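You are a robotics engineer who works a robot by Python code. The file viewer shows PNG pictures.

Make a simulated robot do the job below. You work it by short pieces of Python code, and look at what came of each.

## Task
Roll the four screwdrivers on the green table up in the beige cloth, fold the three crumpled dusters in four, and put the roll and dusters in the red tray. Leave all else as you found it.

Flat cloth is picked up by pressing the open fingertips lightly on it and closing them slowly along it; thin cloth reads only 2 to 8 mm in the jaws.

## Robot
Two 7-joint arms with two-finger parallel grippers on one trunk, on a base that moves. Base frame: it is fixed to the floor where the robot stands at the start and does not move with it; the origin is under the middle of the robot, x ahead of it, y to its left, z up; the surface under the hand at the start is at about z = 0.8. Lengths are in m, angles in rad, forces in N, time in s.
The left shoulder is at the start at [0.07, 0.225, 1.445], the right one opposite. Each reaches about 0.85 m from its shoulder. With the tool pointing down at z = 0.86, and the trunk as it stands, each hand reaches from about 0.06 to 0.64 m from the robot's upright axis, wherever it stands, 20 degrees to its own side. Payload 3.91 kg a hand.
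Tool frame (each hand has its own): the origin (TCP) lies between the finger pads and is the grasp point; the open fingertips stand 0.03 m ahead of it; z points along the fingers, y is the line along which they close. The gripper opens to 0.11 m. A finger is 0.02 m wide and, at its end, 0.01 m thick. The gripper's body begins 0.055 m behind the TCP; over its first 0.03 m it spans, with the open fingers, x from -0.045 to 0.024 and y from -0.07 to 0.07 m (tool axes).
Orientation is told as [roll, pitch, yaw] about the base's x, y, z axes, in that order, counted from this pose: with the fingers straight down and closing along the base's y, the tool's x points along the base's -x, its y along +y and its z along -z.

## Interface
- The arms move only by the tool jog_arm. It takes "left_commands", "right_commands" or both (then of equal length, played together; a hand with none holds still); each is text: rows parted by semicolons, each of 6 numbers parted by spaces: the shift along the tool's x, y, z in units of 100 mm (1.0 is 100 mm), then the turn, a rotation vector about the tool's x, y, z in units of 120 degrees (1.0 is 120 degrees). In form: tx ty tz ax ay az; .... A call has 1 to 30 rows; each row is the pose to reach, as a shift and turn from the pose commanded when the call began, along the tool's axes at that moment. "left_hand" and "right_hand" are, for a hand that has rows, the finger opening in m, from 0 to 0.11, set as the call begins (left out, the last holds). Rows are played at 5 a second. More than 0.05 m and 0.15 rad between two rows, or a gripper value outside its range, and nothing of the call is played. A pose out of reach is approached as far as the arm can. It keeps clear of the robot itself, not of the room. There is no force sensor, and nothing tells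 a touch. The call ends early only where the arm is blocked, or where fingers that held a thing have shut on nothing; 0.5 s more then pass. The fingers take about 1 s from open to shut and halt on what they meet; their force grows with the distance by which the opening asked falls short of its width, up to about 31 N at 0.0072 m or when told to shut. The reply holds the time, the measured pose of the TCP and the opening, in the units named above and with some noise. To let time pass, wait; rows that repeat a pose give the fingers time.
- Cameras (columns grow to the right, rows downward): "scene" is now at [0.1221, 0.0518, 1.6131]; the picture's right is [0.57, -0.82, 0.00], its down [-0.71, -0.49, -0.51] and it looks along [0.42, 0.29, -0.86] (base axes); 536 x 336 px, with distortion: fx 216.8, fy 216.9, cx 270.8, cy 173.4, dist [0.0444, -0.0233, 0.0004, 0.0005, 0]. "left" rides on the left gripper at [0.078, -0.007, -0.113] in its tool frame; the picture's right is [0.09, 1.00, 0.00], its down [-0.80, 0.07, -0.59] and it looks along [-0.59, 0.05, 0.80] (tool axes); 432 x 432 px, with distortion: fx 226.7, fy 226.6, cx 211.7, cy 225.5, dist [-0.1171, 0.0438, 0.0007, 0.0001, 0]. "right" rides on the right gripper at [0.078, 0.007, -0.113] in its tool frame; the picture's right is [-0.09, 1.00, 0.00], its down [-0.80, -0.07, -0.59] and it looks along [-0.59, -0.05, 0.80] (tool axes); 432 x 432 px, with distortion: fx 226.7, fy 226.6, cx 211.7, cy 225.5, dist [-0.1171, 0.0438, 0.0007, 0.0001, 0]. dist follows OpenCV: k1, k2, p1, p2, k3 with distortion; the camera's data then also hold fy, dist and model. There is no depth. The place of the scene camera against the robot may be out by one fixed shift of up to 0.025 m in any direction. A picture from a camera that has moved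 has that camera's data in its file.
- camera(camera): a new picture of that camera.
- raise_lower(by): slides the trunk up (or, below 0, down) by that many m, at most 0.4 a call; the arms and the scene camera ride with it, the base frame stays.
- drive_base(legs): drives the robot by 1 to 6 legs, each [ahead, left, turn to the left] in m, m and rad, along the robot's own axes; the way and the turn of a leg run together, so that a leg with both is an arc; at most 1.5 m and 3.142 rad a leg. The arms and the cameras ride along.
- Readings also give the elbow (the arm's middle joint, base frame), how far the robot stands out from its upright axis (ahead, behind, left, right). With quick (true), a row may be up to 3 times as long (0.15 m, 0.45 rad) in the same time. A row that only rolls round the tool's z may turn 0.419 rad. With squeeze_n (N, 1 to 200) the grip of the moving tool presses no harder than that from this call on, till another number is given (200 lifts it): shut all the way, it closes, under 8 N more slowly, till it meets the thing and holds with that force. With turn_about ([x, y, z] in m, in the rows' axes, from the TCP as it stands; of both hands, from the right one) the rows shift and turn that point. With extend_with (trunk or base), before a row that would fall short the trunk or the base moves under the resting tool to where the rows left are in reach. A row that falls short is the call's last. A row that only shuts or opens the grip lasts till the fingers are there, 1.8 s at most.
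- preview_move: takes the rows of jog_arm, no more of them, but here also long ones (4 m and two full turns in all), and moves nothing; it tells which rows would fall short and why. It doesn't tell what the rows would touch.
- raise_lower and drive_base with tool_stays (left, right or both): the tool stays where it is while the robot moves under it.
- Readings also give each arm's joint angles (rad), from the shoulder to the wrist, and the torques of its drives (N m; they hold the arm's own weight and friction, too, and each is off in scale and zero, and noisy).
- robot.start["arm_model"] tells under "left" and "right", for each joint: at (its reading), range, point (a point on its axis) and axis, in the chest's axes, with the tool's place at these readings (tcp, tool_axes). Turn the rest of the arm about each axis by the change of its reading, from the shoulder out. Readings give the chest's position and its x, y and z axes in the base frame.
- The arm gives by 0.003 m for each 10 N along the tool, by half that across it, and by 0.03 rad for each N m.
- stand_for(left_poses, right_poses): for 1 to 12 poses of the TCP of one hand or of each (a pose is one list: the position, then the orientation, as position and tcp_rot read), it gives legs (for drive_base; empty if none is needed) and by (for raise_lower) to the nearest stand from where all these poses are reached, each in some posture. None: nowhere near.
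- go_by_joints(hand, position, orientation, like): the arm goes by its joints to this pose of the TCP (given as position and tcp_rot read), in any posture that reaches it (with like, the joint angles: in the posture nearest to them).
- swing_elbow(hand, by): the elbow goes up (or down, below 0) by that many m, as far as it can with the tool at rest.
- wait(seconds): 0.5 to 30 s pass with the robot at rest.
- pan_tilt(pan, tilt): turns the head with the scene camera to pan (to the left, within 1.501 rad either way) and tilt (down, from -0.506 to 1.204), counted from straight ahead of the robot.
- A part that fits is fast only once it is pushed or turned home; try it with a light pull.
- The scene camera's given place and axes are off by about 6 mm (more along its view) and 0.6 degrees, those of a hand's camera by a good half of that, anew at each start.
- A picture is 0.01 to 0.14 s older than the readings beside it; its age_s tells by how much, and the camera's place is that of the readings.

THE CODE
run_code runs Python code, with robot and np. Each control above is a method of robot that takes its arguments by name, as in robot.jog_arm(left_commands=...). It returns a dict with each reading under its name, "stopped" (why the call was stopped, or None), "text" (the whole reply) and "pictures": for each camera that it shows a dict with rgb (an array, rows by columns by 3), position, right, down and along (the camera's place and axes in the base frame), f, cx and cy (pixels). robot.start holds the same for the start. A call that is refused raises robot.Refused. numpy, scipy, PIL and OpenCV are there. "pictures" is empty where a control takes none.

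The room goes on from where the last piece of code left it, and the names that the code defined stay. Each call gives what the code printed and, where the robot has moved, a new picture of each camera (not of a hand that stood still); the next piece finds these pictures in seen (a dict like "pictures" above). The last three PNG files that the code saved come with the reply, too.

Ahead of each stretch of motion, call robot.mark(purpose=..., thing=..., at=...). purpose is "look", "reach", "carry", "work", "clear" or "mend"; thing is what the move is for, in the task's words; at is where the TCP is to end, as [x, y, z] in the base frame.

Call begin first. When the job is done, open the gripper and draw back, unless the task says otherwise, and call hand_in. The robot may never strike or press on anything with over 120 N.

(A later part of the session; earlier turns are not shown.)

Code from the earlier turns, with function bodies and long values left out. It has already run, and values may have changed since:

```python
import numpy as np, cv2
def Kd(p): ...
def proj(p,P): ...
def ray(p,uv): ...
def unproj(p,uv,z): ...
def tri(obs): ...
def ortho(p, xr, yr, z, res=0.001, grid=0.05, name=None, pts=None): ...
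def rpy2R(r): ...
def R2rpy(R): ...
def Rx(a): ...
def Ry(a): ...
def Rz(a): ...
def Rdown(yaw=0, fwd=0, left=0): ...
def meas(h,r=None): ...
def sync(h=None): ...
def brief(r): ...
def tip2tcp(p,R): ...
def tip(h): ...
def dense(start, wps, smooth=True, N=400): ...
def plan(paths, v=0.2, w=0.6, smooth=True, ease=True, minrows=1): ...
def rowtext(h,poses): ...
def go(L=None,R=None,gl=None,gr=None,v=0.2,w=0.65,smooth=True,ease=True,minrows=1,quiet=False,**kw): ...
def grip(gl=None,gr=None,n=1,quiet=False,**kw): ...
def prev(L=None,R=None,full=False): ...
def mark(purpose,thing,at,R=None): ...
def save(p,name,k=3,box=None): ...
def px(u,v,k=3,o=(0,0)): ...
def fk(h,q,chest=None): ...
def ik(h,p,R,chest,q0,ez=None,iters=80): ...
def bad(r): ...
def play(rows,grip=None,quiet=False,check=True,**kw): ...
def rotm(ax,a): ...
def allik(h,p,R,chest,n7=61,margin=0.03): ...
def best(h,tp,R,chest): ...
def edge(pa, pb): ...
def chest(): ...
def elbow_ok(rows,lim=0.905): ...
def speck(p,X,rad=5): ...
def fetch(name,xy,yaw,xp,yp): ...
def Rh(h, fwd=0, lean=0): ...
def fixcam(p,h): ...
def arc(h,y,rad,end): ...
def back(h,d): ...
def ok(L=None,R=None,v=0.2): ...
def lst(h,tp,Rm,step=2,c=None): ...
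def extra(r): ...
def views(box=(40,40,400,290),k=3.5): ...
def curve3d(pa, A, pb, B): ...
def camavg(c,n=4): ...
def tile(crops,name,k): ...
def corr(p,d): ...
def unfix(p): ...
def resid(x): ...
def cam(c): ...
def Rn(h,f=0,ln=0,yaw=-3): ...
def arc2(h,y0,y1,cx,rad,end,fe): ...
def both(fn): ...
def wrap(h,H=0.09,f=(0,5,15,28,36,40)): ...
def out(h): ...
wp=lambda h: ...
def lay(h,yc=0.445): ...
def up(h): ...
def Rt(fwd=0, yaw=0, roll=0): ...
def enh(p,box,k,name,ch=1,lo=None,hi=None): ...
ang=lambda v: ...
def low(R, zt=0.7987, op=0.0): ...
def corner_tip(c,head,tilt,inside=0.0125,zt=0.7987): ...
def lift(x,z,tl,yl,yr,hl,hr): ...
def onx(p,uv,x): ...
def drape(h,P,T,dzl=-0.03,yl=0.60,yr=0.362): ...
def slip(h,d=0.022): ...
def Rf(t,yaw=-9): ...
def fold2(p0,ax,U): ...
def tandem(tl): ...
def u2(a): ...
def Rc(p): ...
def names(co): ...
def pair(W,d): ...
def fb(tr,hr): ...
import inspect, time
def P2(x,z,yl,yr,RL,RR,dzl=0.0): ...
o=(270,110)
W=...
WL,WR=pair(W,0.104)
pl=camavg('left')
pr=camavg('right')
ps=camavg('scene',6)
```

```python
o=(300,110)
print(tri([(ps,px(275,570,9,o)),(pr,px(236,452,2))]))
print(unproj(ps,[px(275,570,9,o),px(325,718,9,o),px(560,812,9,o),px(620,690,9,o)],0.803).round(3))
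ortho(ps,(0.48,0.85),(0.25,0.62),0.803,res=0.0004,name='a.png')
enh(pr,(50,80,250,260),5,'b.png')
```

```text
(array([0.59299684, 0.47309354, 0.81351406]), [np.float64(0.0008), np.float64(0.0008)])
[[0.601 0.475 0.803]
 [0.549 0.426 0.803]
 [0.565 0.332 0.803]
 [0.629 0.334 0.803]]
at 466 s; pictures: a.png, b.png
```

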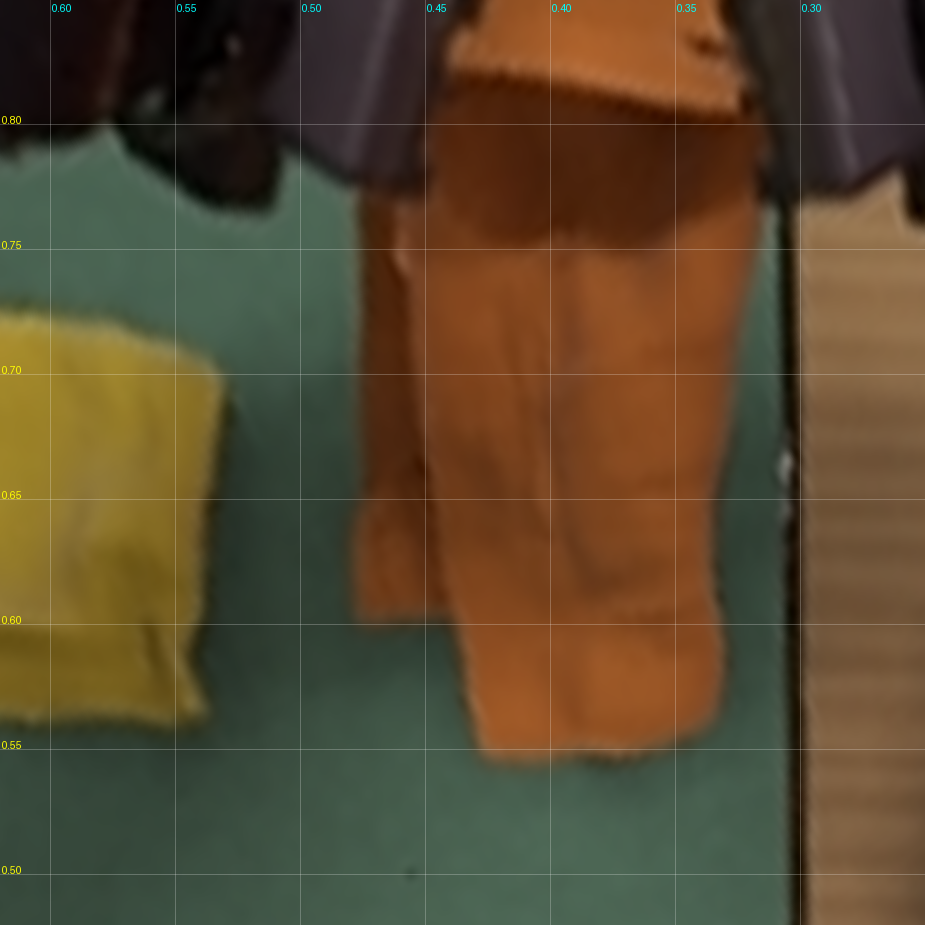

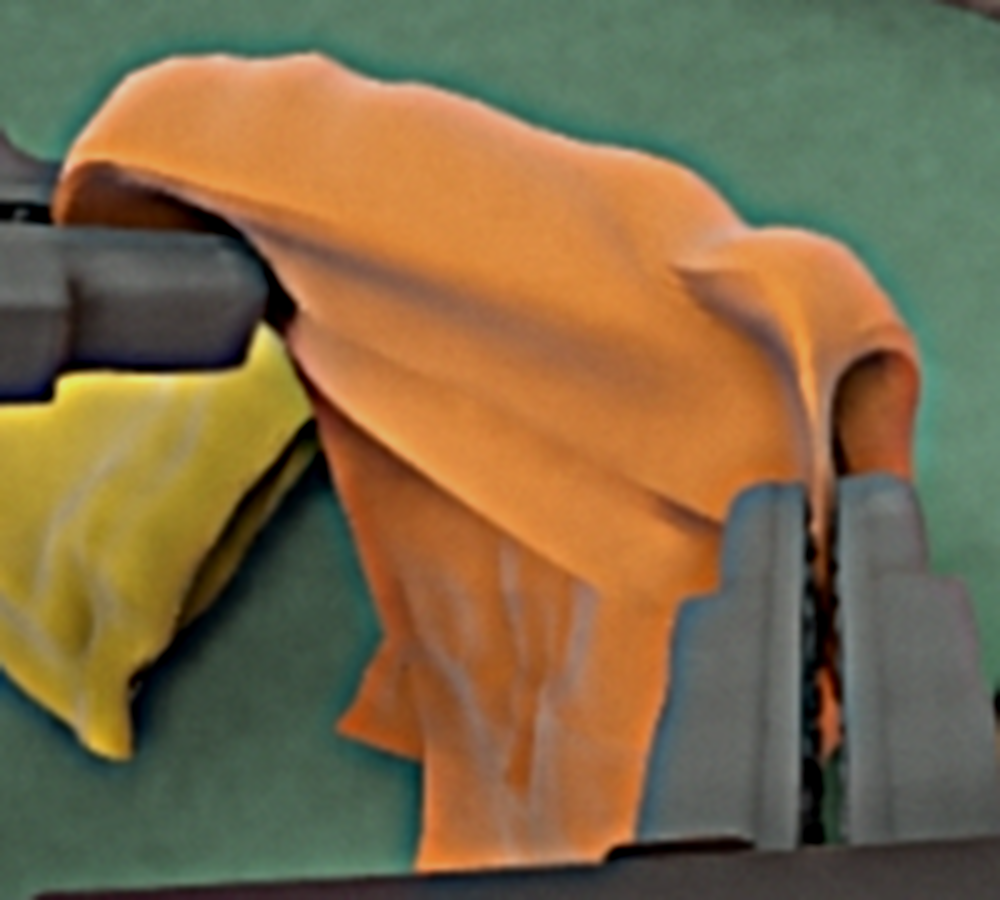

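```python
def RLn(lean,t=15,h=-90): return Ry(-lean)@Rt(t,h)
WL=[((0.60,0.442,1.03),RLn(25,22,-72)),((0.53,0.442,1.075),RLn(14,16,-90))]
WR=[((0.60,0.338,1.03),Rt(40,40)),((0.53,0.338,1.075),Rt(33,52))]
print(ok(L=WL,R=WR), elbow_ok(plan({'left':WL})['left'][::3]))
c=chest()
for x,z,ln in [(0.5,1.03,10),(0.66,0.975,28),(0.75,0.93,42),(0.75,0.93,50)]:
    print(x,z,best('left',np.array([x,0.44,z]),RLn(ln),c),best('left',np.array([x,0.44,z]),RLn(ln,20,-75),c))
```

```text
OK 0.784735890767301
0.5 1.03 m0.49 z1.41 m0.57 z1.37
0.66 0.975 m0.63 z1.33 m0.73 z1.31
0.75 0.93 m0.54 z1.13 m0.60 z1.27
0.75 0.93 m0.60 z1.12 m0.52 z1.10
at 466 s; pictures: scene
```

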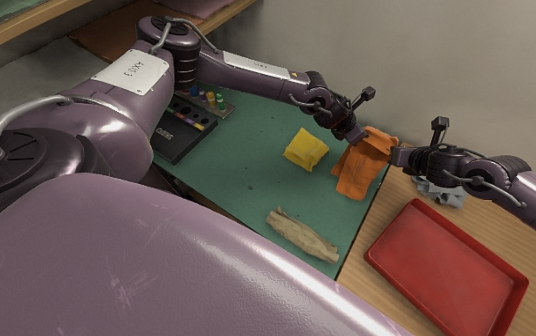

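```python
mark('mend','orange duster layers',WR[-1][0],WR[-1][1])
r=go(L=WL,R=WR,v=0.12,w=0.55)
time.sleep(1.2)
pl=camavg('left'); save(pl,'a.png',2); pr=camavg('right'); save(pr,'b.png',2); ps=camavg('scene',6); save(ps,'c.png',9,(295,110,415,215))
```

```text
t 469.4 stopped: None
  left [0.5222, 0.4499, 1.1023] [-14.8, 15.5, 85.7] open 0.0023 err mm [-0.8, -0.4, -0.7] elbow [0.311, 0.762, 1.42] q [1.873, 0.649, -1.962, 1.84, -0.953, 0.054, -1.976]
  right [0.5195, 0.3255, 1.0998] [0.1, 32.9, -128.3] open 0.0028 err mm [-0.4, 0.4, -0.4] elbow [0.303, -0.046, 1.348] q [1.559, 0.752, -1.649, 1.909, -0.927, -0.173, -1.379]
at 471 s; pictures: scene, right, left, a.png, b.png, c.png
```

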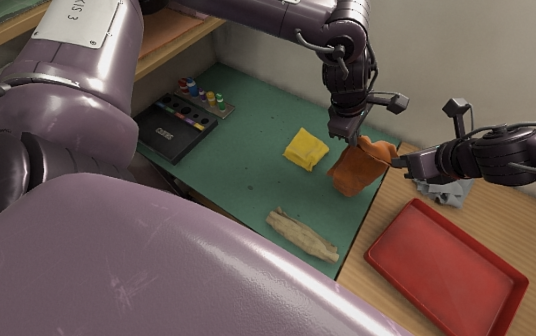

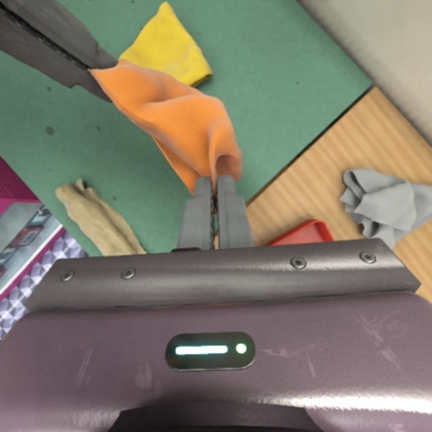

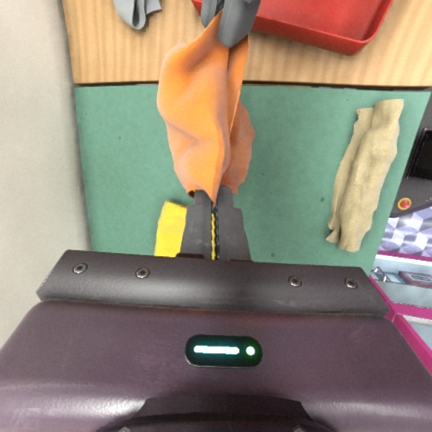

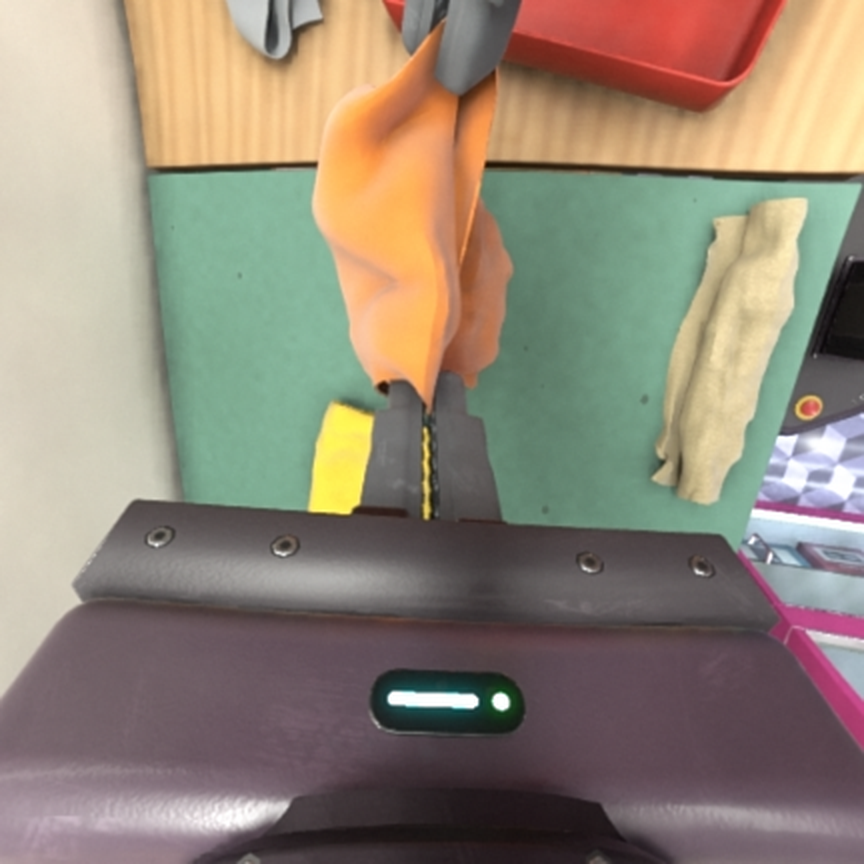

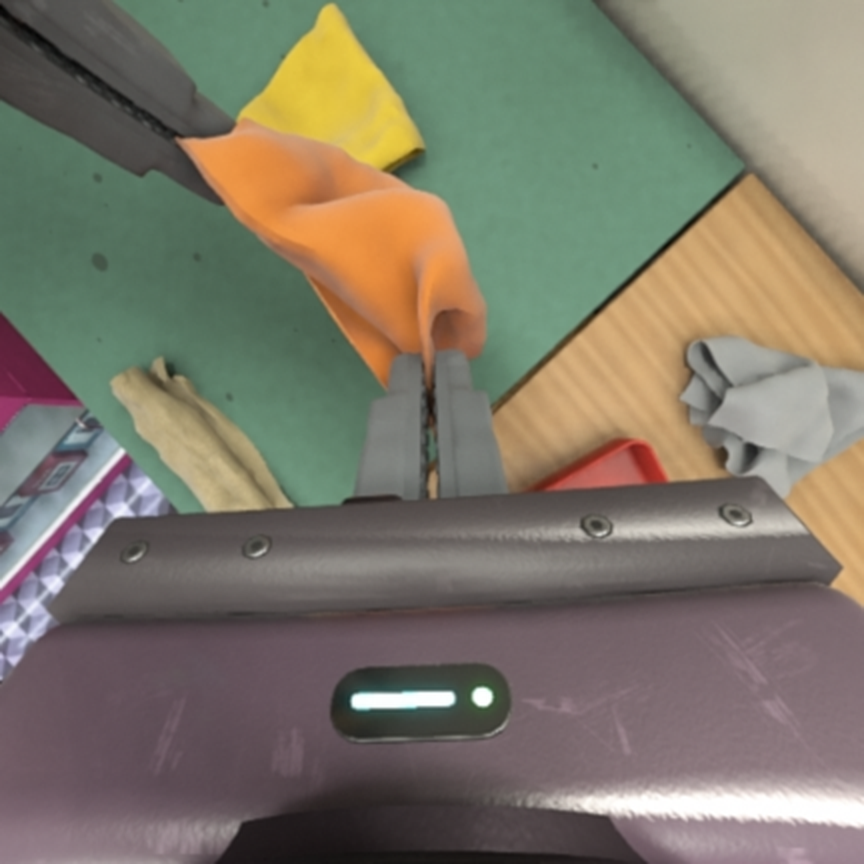

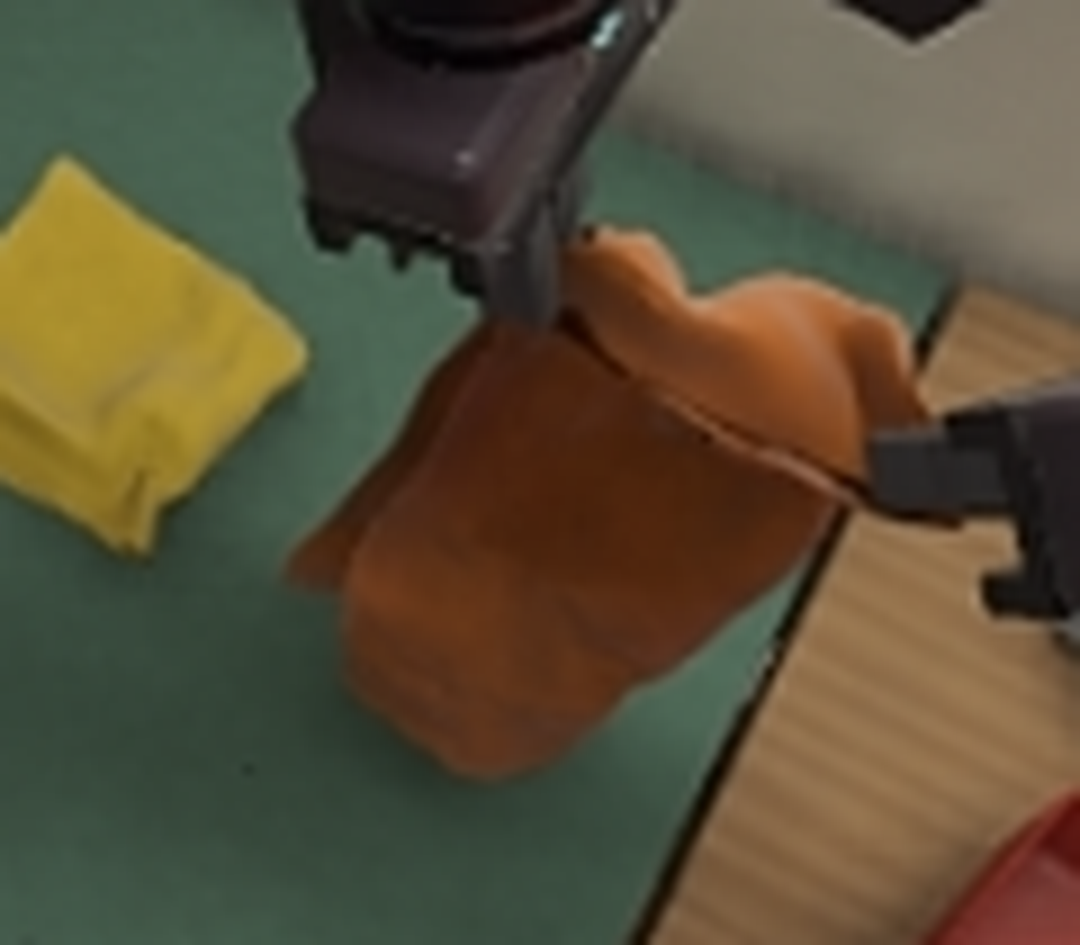

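```python
o=(295,110)
print('near',tri([(ps,px(348,675,9,o)),(pl,px(474,387,2))]))
print('bulge',tri([(ps,px(485,778,9,o)),(pl,px(512,270,2))]))
print('far',[onx(ps,px(285,575,9,o),x).tolist() for x in (0.52,0.54,0.56,0.58)])
print('crease end',tri([(ps,px(560,750,9,o)),(pl,px(490,210,2))]))
enh(pl,(140,10,280,220),5,'a.png'); enh(ps,(315,130,405,205),12,'b.png')
```

```text
near (array([0.52428926, 0.45799015, 0.87916835]), [np.float64(0.02), np.float64(0.02)])
bulge (array([0.51361566, 0.38393502, 0.8659652 ]), [np.float64(0.0037), np.float64(0.0037)])
far [[0.52, 0.475, 0.911], [0.54, 0.478, 0.88], [0.56, 0.481, 0.849], [0.58, 0.484, 0.818]]
crease end (array([0.53225665, 0.35650397, 0.88053689]), [np.float64(0.0075), np.float64(0.0075)])
at 471 s; pictures: a.png, b.png
```

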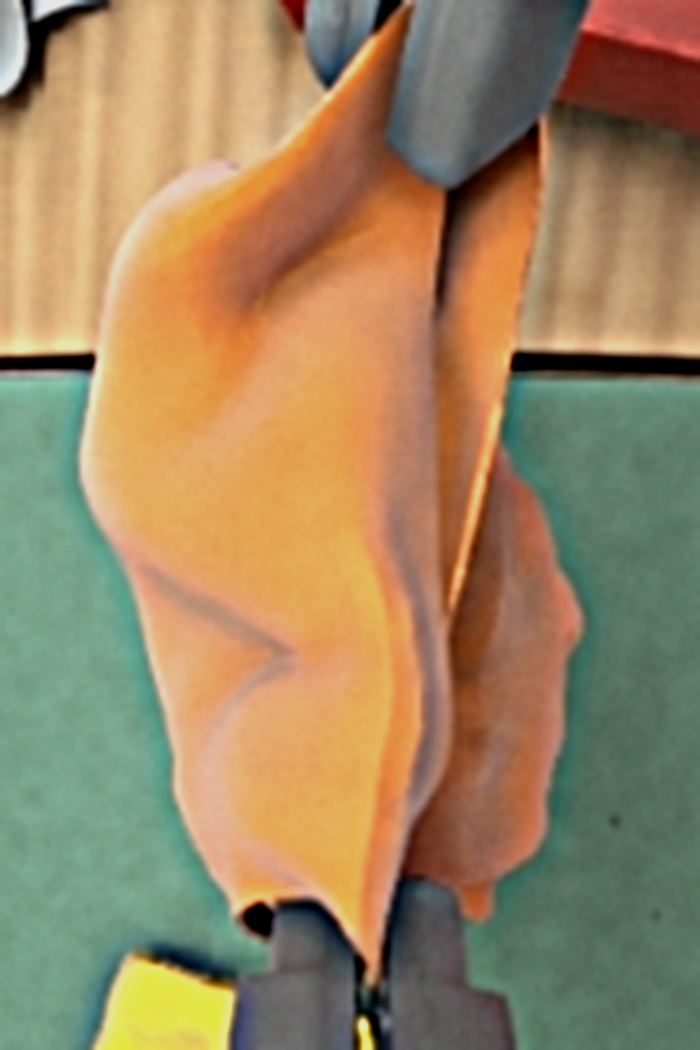

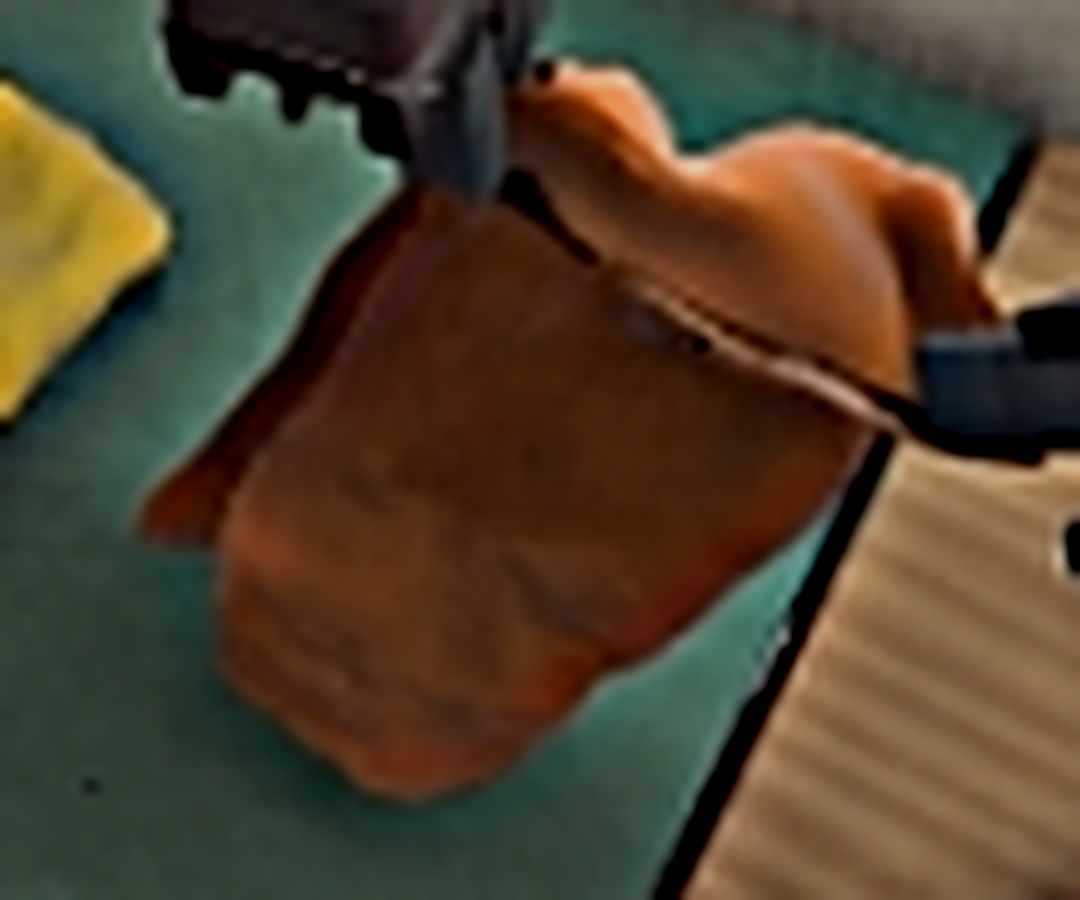

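```python
o2=(315,130)
print('far',tri([(ps,px(138,528,12,o2)),(pl,px(482,918,5,(140,10)))]))
print('near',tri([(ps,px(222,668,12,o2)),(pl,px(545,850,5,(140,10)))]))
print('bulge',tri([(ps,px(410,797,12,o2)),(pl,px(582,630,5,(140,10)))]))
print('kink',tri([(ps,px(600,682,12,o2)),(pl,px(505,455,5,(140,10)))]))
```

```text
far (array([0.53107822, 0.47604149, 0.89187398]), [np.float64(0.0012), np.float64(0.0012)])
near (array([0.51367466, 0.44613513, 0.88132897]), [np.float64(0.0076), np.float64(0.0076)])
bulge (array([0.51294133, 0.38432394, 0.86821183]), [np.float64(0.0046), np.float64(0.0046)])
kink (array([0.53348213, 0.35515641, 0.92972139]), [np.float64(0.0027), np.float64(0.0027)])
at 471 s; pictures: none, as the robot has not moved
```

```python
S=[((0.565,1.025),18,(34,52)),((0.595,0.992),22,(35,50)),((0.65,0.965),28,(38,45)),((0.695,0.93),34,(42,40))]
WL=[((x,0.442,z),RLn(ln,14,-90)) for (x,z),ln,_ in S]; WR=[((x,0.338,z),Rt(*a)) for (x,z),_,a in S]
print(ok(L=WL,R=WR))
mark('work','orange duster second fold',WR[-1][0],WR[-1][1])
r=go(L=WL,R=WR,v=0.07,w=0.5)
pl=camavg('left'); save(pl,'a.png',2); pr=camavg('right'); save(pr,'b.png',2); ps=camavg('scene',6); save(ps,'c.png',9,(300,110,420,215))
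```

```text
OK
t 476.1 stopped: None
  left [0.6784, 0.4484, 0.9543] [-35.1, 11.5, 81.5] open 0.0023 err mm [-0.3, -0.9, 0.2] elbow [0.355, 0.684, 1.32] q [1.496, 0.358, -2.117, 1.196, -0.435, -0.166, -2.342]
  right [0.6796, 0.3256, 0.9524] [0.6, 42.1, -139.5] open 0.0028 err mm [-0.0, 0.5, 0.1] elbow [0.336, 0.039, 1.26] q [1.246, 0.426, -1.721, 1.126, -0.443, -0.112, -1.679]
at 476 s; pictures: scene, right, left, a.png, b.png, c.png
```

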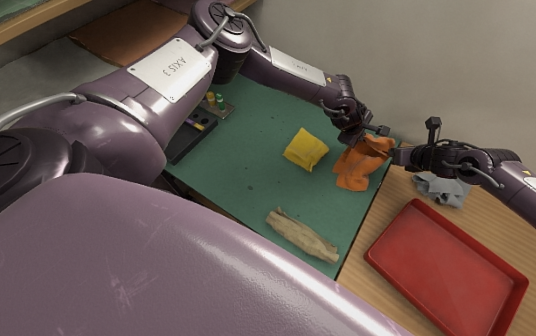

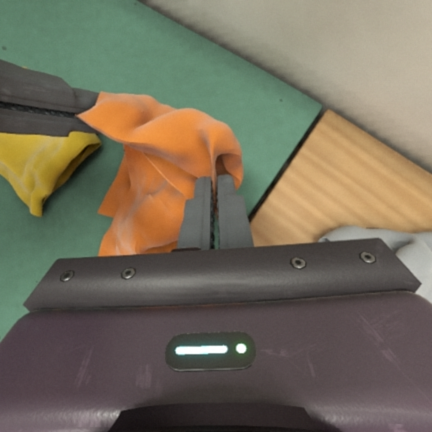

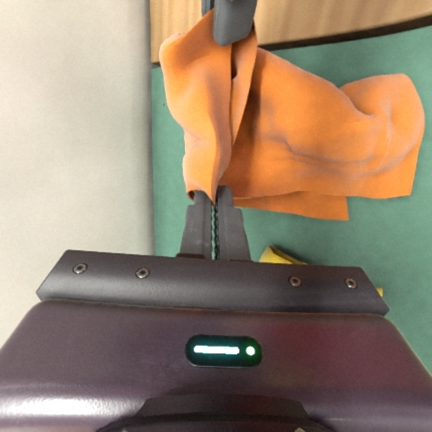

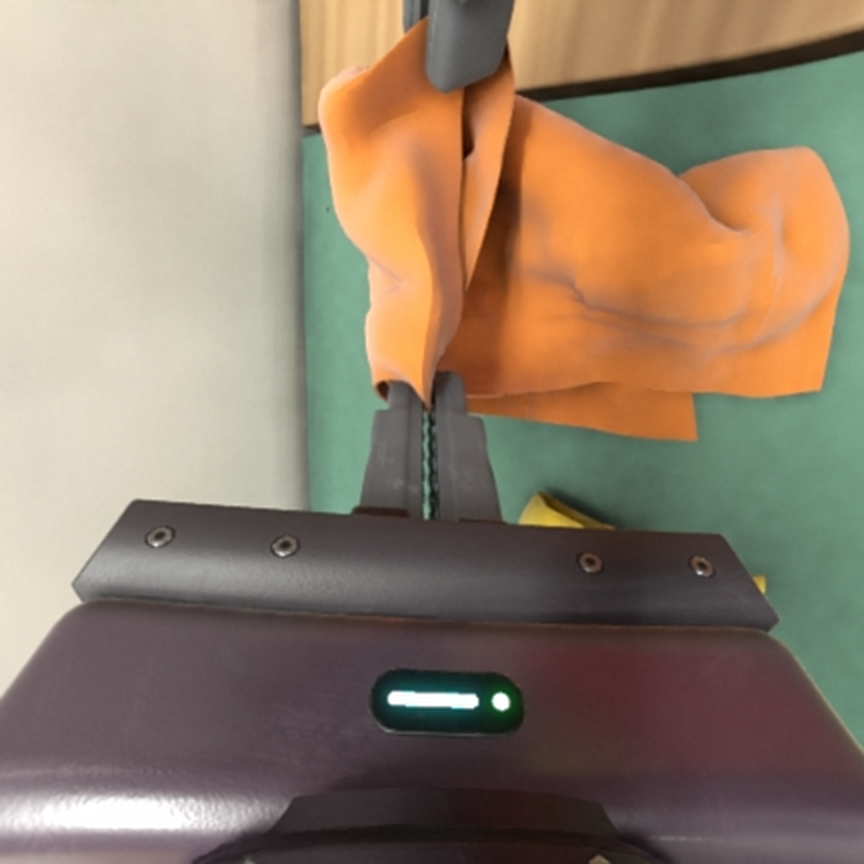

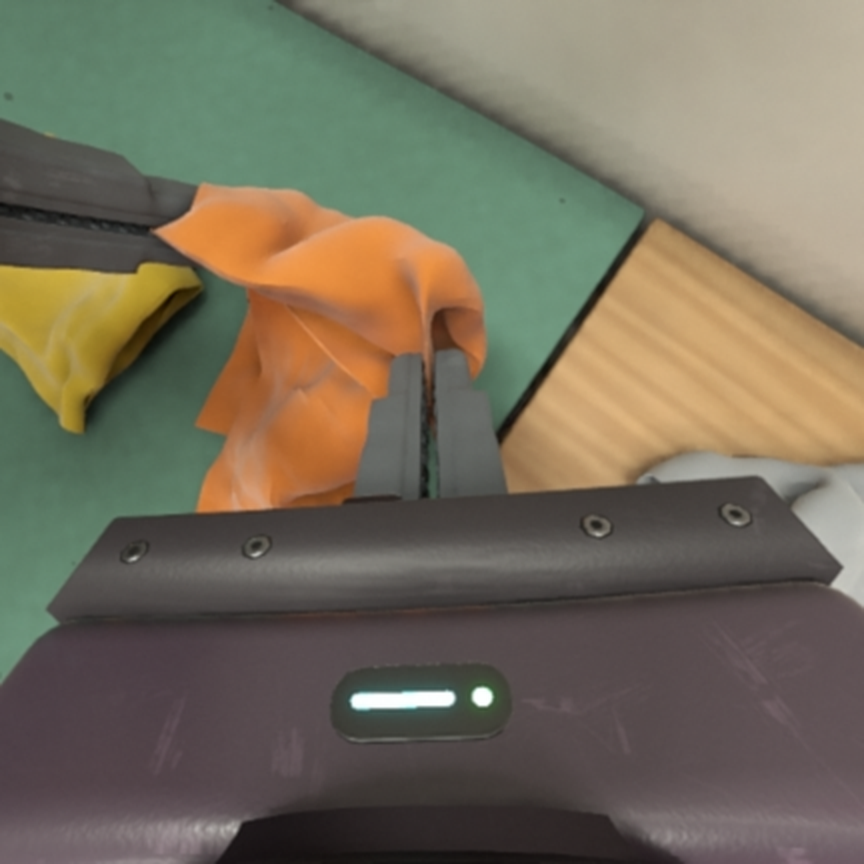

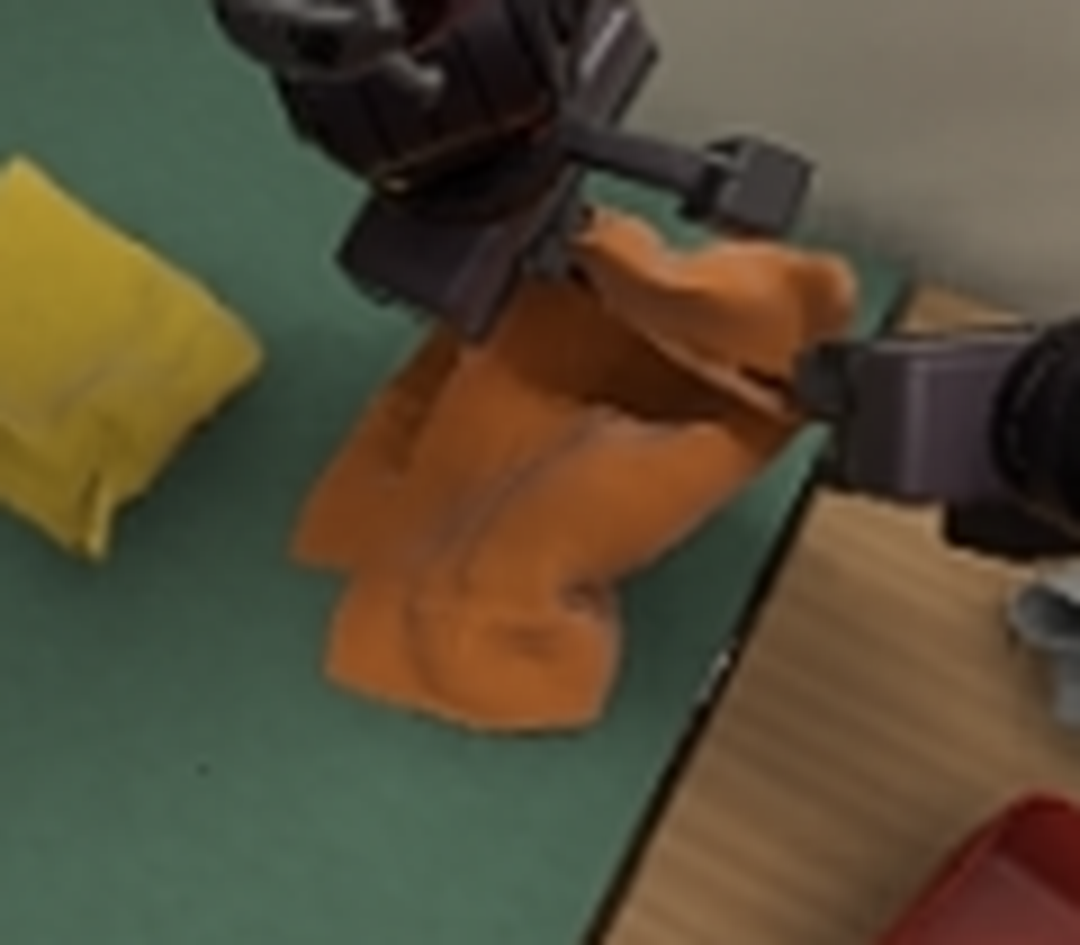

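```python
o=(300,110)
print('outer',tri([(pl,px(697,440,2)),(pr,px(196,427,2))]))
print('inner',tri([(pl,px(821,390,2)),(ps,px(327,680,9,o))]))
print('crease end',tri([(pl,px(808,147,2)),(ps,px(598,722,9,o))]))
print('mid',tri([(pl,px(849,240,2)),(ps,px(480,730,9,o))]))
print('dimple',tri([(pl,px(720,230,2)),(ps,px(575,597,9,o))]))
enh(pl,(140,0,432,250),4,'a.png'); enh(pr,(70,80,260,265),5,'b.png')
```

```text
outer (array([0.60347856, 0.47019368, 0.80061875]), [np.float64(0.0005), np.float64(0.0005)])
inner (array([0.56103737, 0.43218573, 0.81049143]), [np.float64(0.0007), np.float64(0.0007)])
crease end (array([0.59660009, 0.33898896, 0.82313698]), [np.float64(0.0011), np.float64(0.0011)])
mid (array([0.57221303, 0.37232026, 0.81591193]), [np.float64(0.0012), np.float64(0.0012)])
dimple (array([0.61744309, 0.37241657, 0.85989019]), [np.float64(0.0023), np.float64(0.0023)])
at 476 s; pictures: a.png, b.png
```

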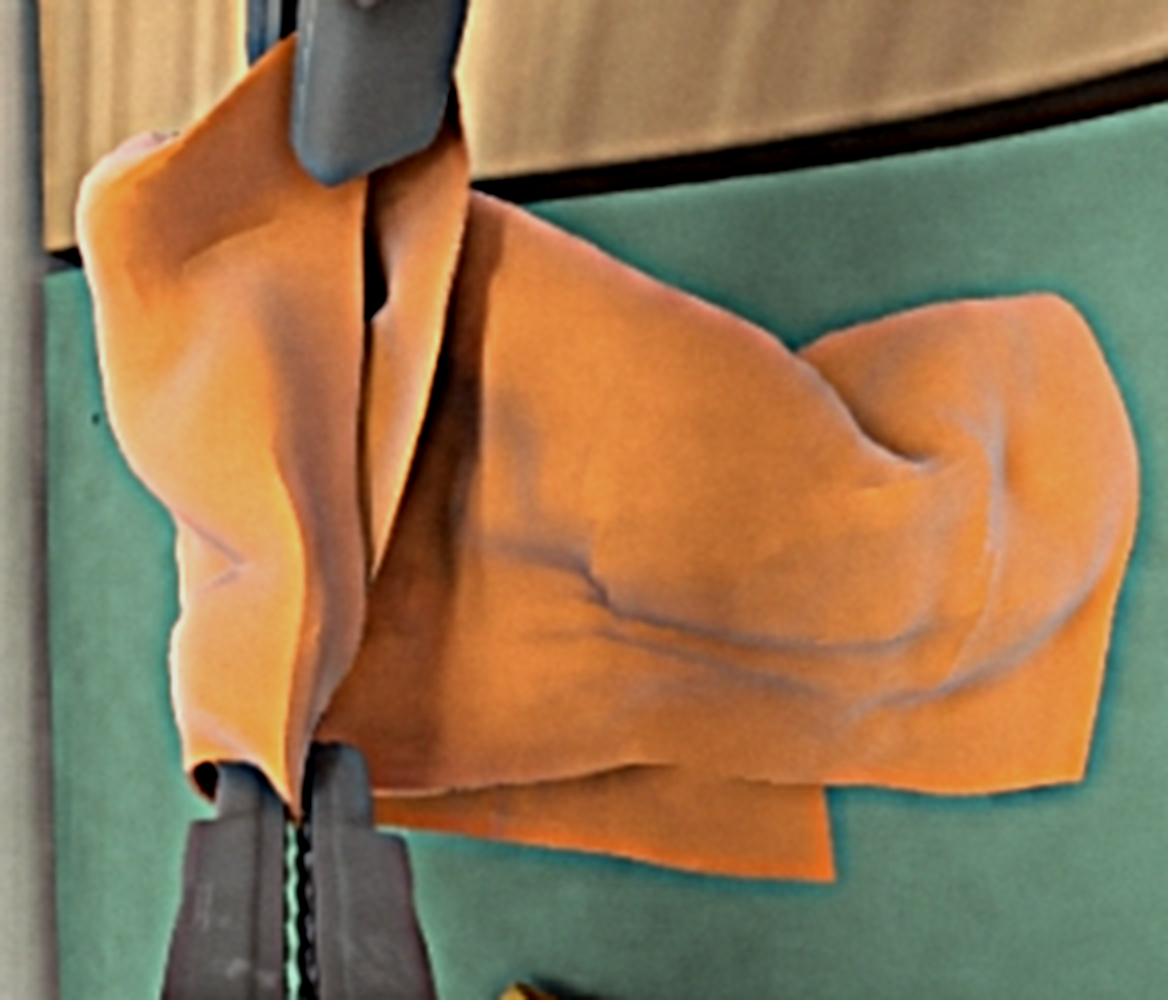

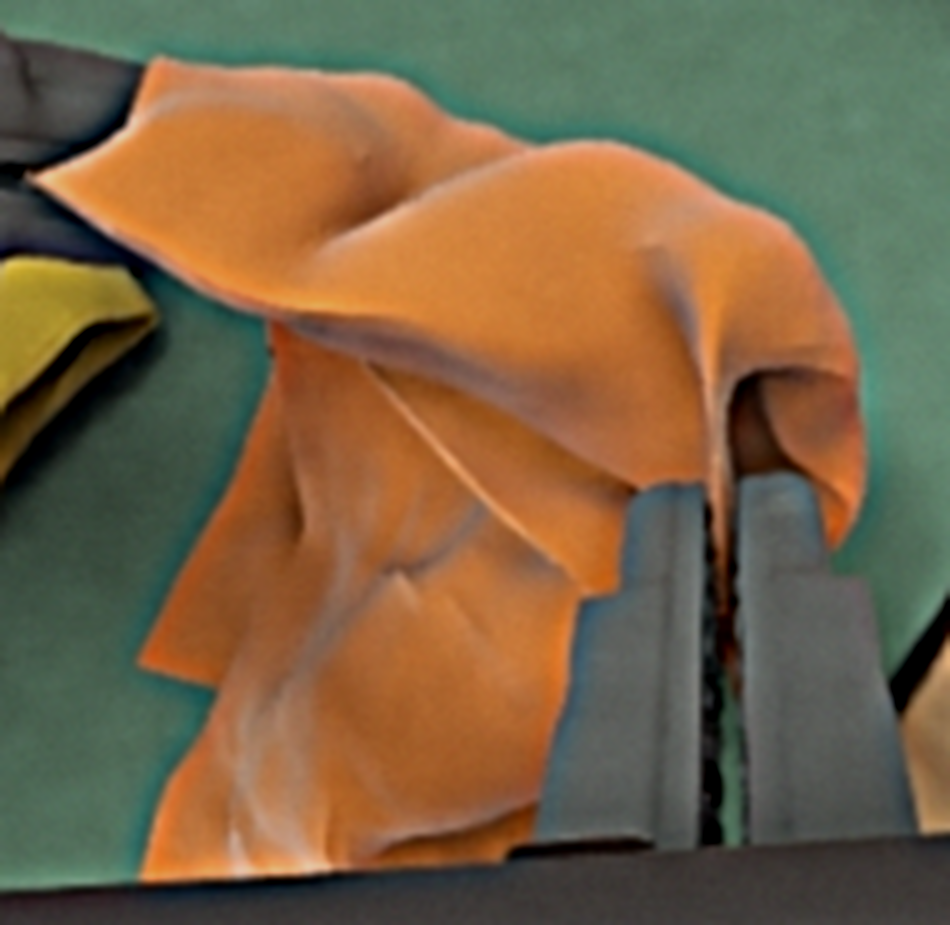

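```python
S=[((0.74,0.908),41,(47,35)),((0.785,0.885),48,(52,30))]
WL=[((x,0.442,z),RLn(ln,14,-90)) for (x,z),ln,_ in S]; WR=[((x,0.338,z),Rt(*a)) for (x,z),_,a in S]
print(ok(L=WL,R=WR))
c=chest(); print(best('left',np.array(WL[-1][0]),WL[-1][1],c),best('right',np.array(WR[-1][0]),WR[-1][1],c))
```

```text
OK
m0.47 z1.17 m0.15 z1.21
at 476 s; pictures: scene
```

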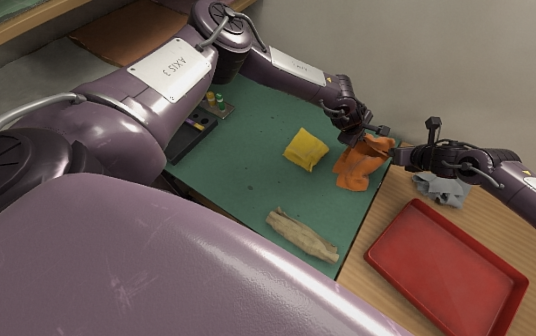

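```python
S=[((0.74,0.908),41,(48,34)),((0.782,0.888),48,(55,28))]
WL=[((x,0.442,z),RLn(ln,14,-90)) for (x,z),ln,_ in S]; WR=[((x,0.338,z),Rt(*a)) for (x,z),_,a in S]
mark('work','orange duster second fold',WR[-1][0],WR[-1][1])
r=go(L=WL,R=WR,v=0.07,w=0.5)
pl=camavg('left'); save(pl,'a.png',2); pr=camavg('right'); save(pr,'b.png',2); ps=camavg('scene',6); save(ps,'c.png',9,(300,110,420,215))
```

```text
t 478.9 stopped: None
  left [0.7612, 0.4473, 0.9074] [-48.7, 9.2, 79.1] open 0.0023 err mm [0.8, -2.0, -0.1] elbow [0.35, 0.609, 1.245] q [1.243, 0.103, -2.171, 0.597, -0.124, -0.077, -2.475]
  right [0.7613, 0.3264, 0.9066] [0.6, 54.9, -151.3] open 0.0028 err mm [1.0, -0.1, 1.4] elbow [0.332, 0.137, 1.205] q [1.066, 0.094, -1.686, 0.485, -0.093, 0.017, -1.71]
at 479 s; pictures: scene, right, left, a.png, b.png, c.png
```

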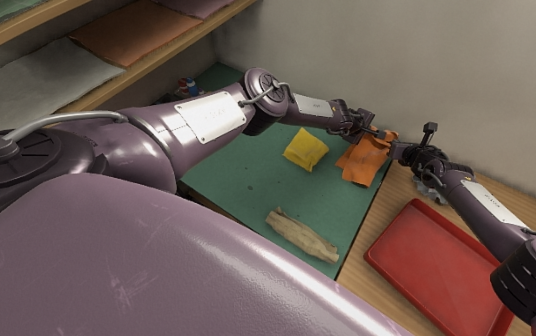

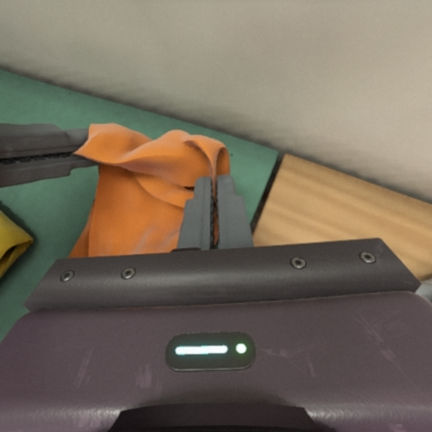

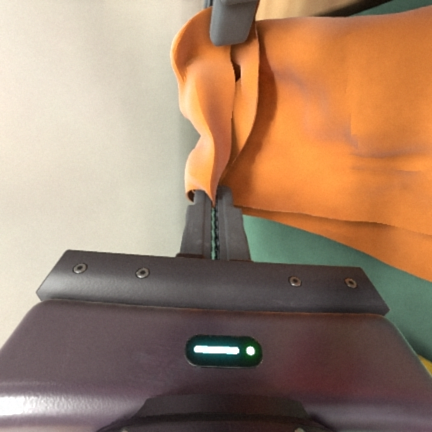

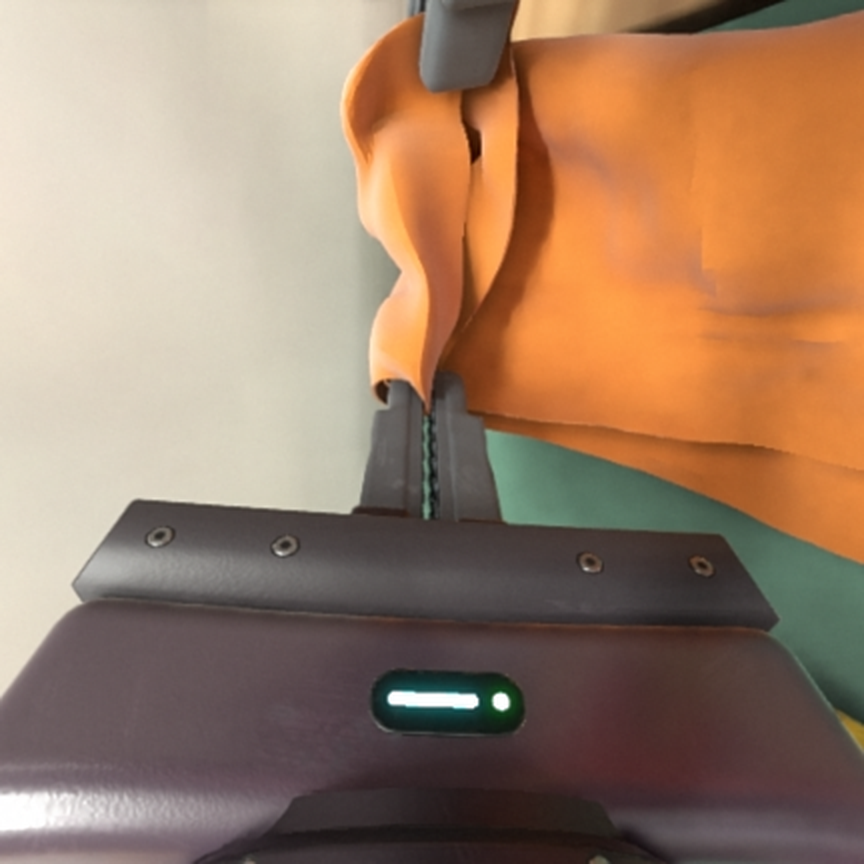

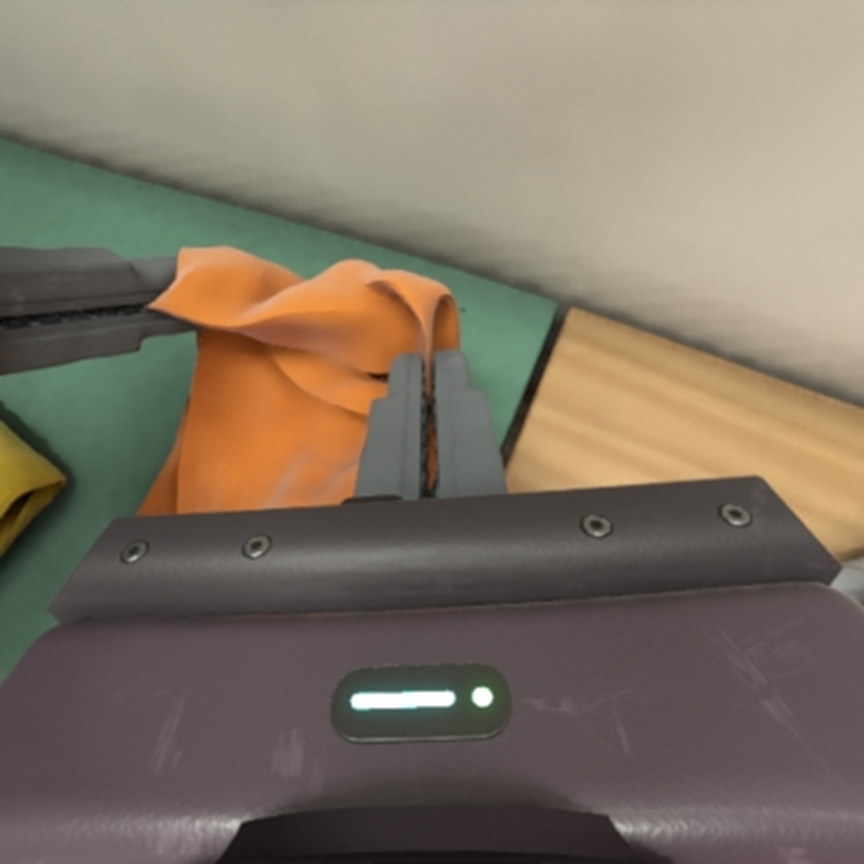

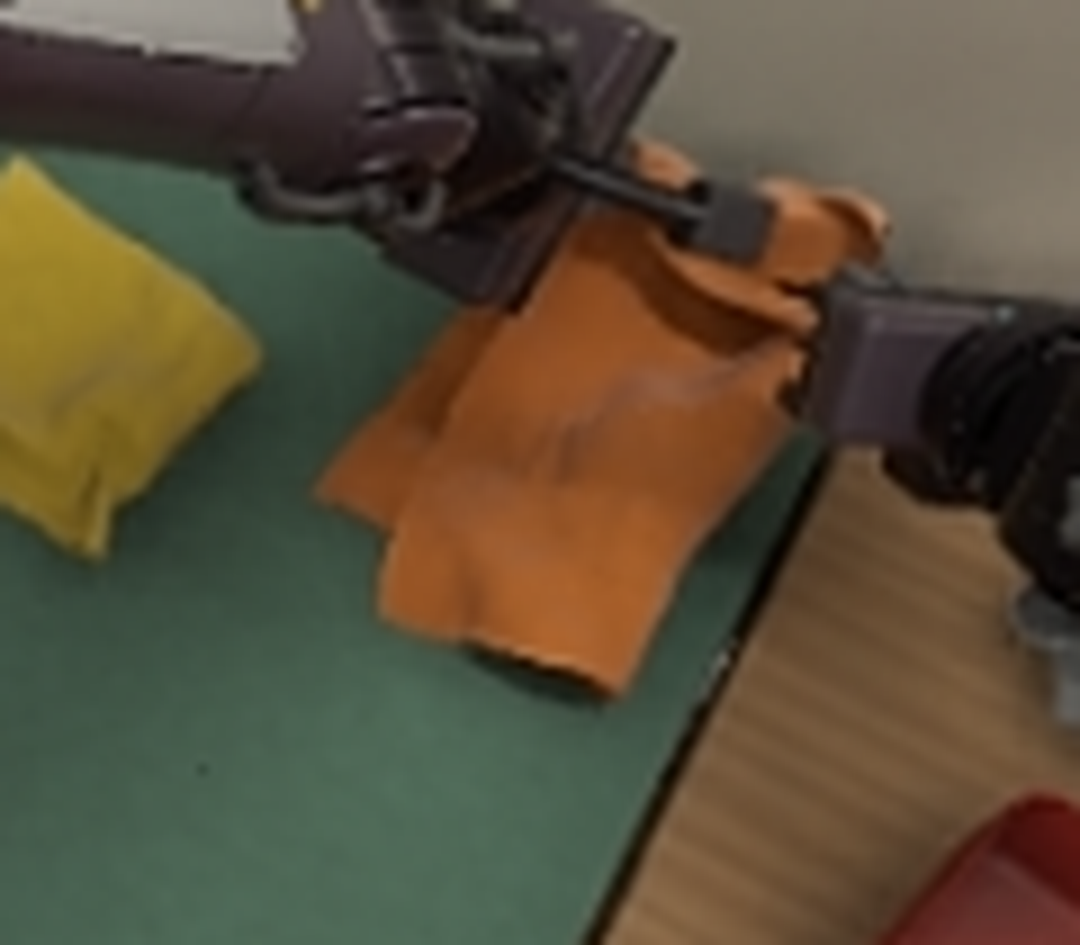

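```python
o=(300,110)
print(unproj(ps,[px(315,490,9,o),px(380,615,9,o),px(622,697,9,o)],0.803).round(3))
WL=[((0.725,0.44,0.908),RLn(34,16,-80)),((0.665,0.432,0.885),RLn(16,18,-62)),((0.618,0.422,0.843),Rt(16,-46))]
WR=[((0.725,0.336,0.908),Rt(47,30)),((0.667,0.329,0.885),Rt(41,32)),((0.624,0.32,0.848),Rt(37,34))]
print(ok(L=WL,R=WR))
mark('work','orange duster second fold',WR[-1][0],WR[-1][1])
r=go(L=WL,R=WR,v=0.075,w=0.5)
pl=camavg('left'); save(pl,'a.png',2); pr=camavg('right'); save(pr,'b.png',2); ps=camavg('scene',6); save(ps,'c.png',9,(300,110,420,215))
```

```text
[[0.647 0.479 0.803]
 [0.606 0.428 0.803]
 [0.627 0.332 0.803]]
OK
t 482.8 stopped: None
  left [0.6131, 0.4276, 0.8721] [0.0, 16.1, 133.7] open 0.0023 err mm [0.8, -0.3, 0.3] elbow [0.35, 0.636, 1.253] q [1.246, 0.202, -1.82, 0.869, -0.845, -0.017, -1.693]
  right [0.6094, 0.3106, 0.8723] [0.4, 37.3, -145.8] open 0.0028 err mm [0.4, 0.7, 0.3] elbow [0.315, 0.023, 1.225] q [1.107, 0.482, -1.768, 1.257, -0.365, -0.307, -1.62]
at 483 s; pictures: scene, right, left, a.png, b.png, c.png
```

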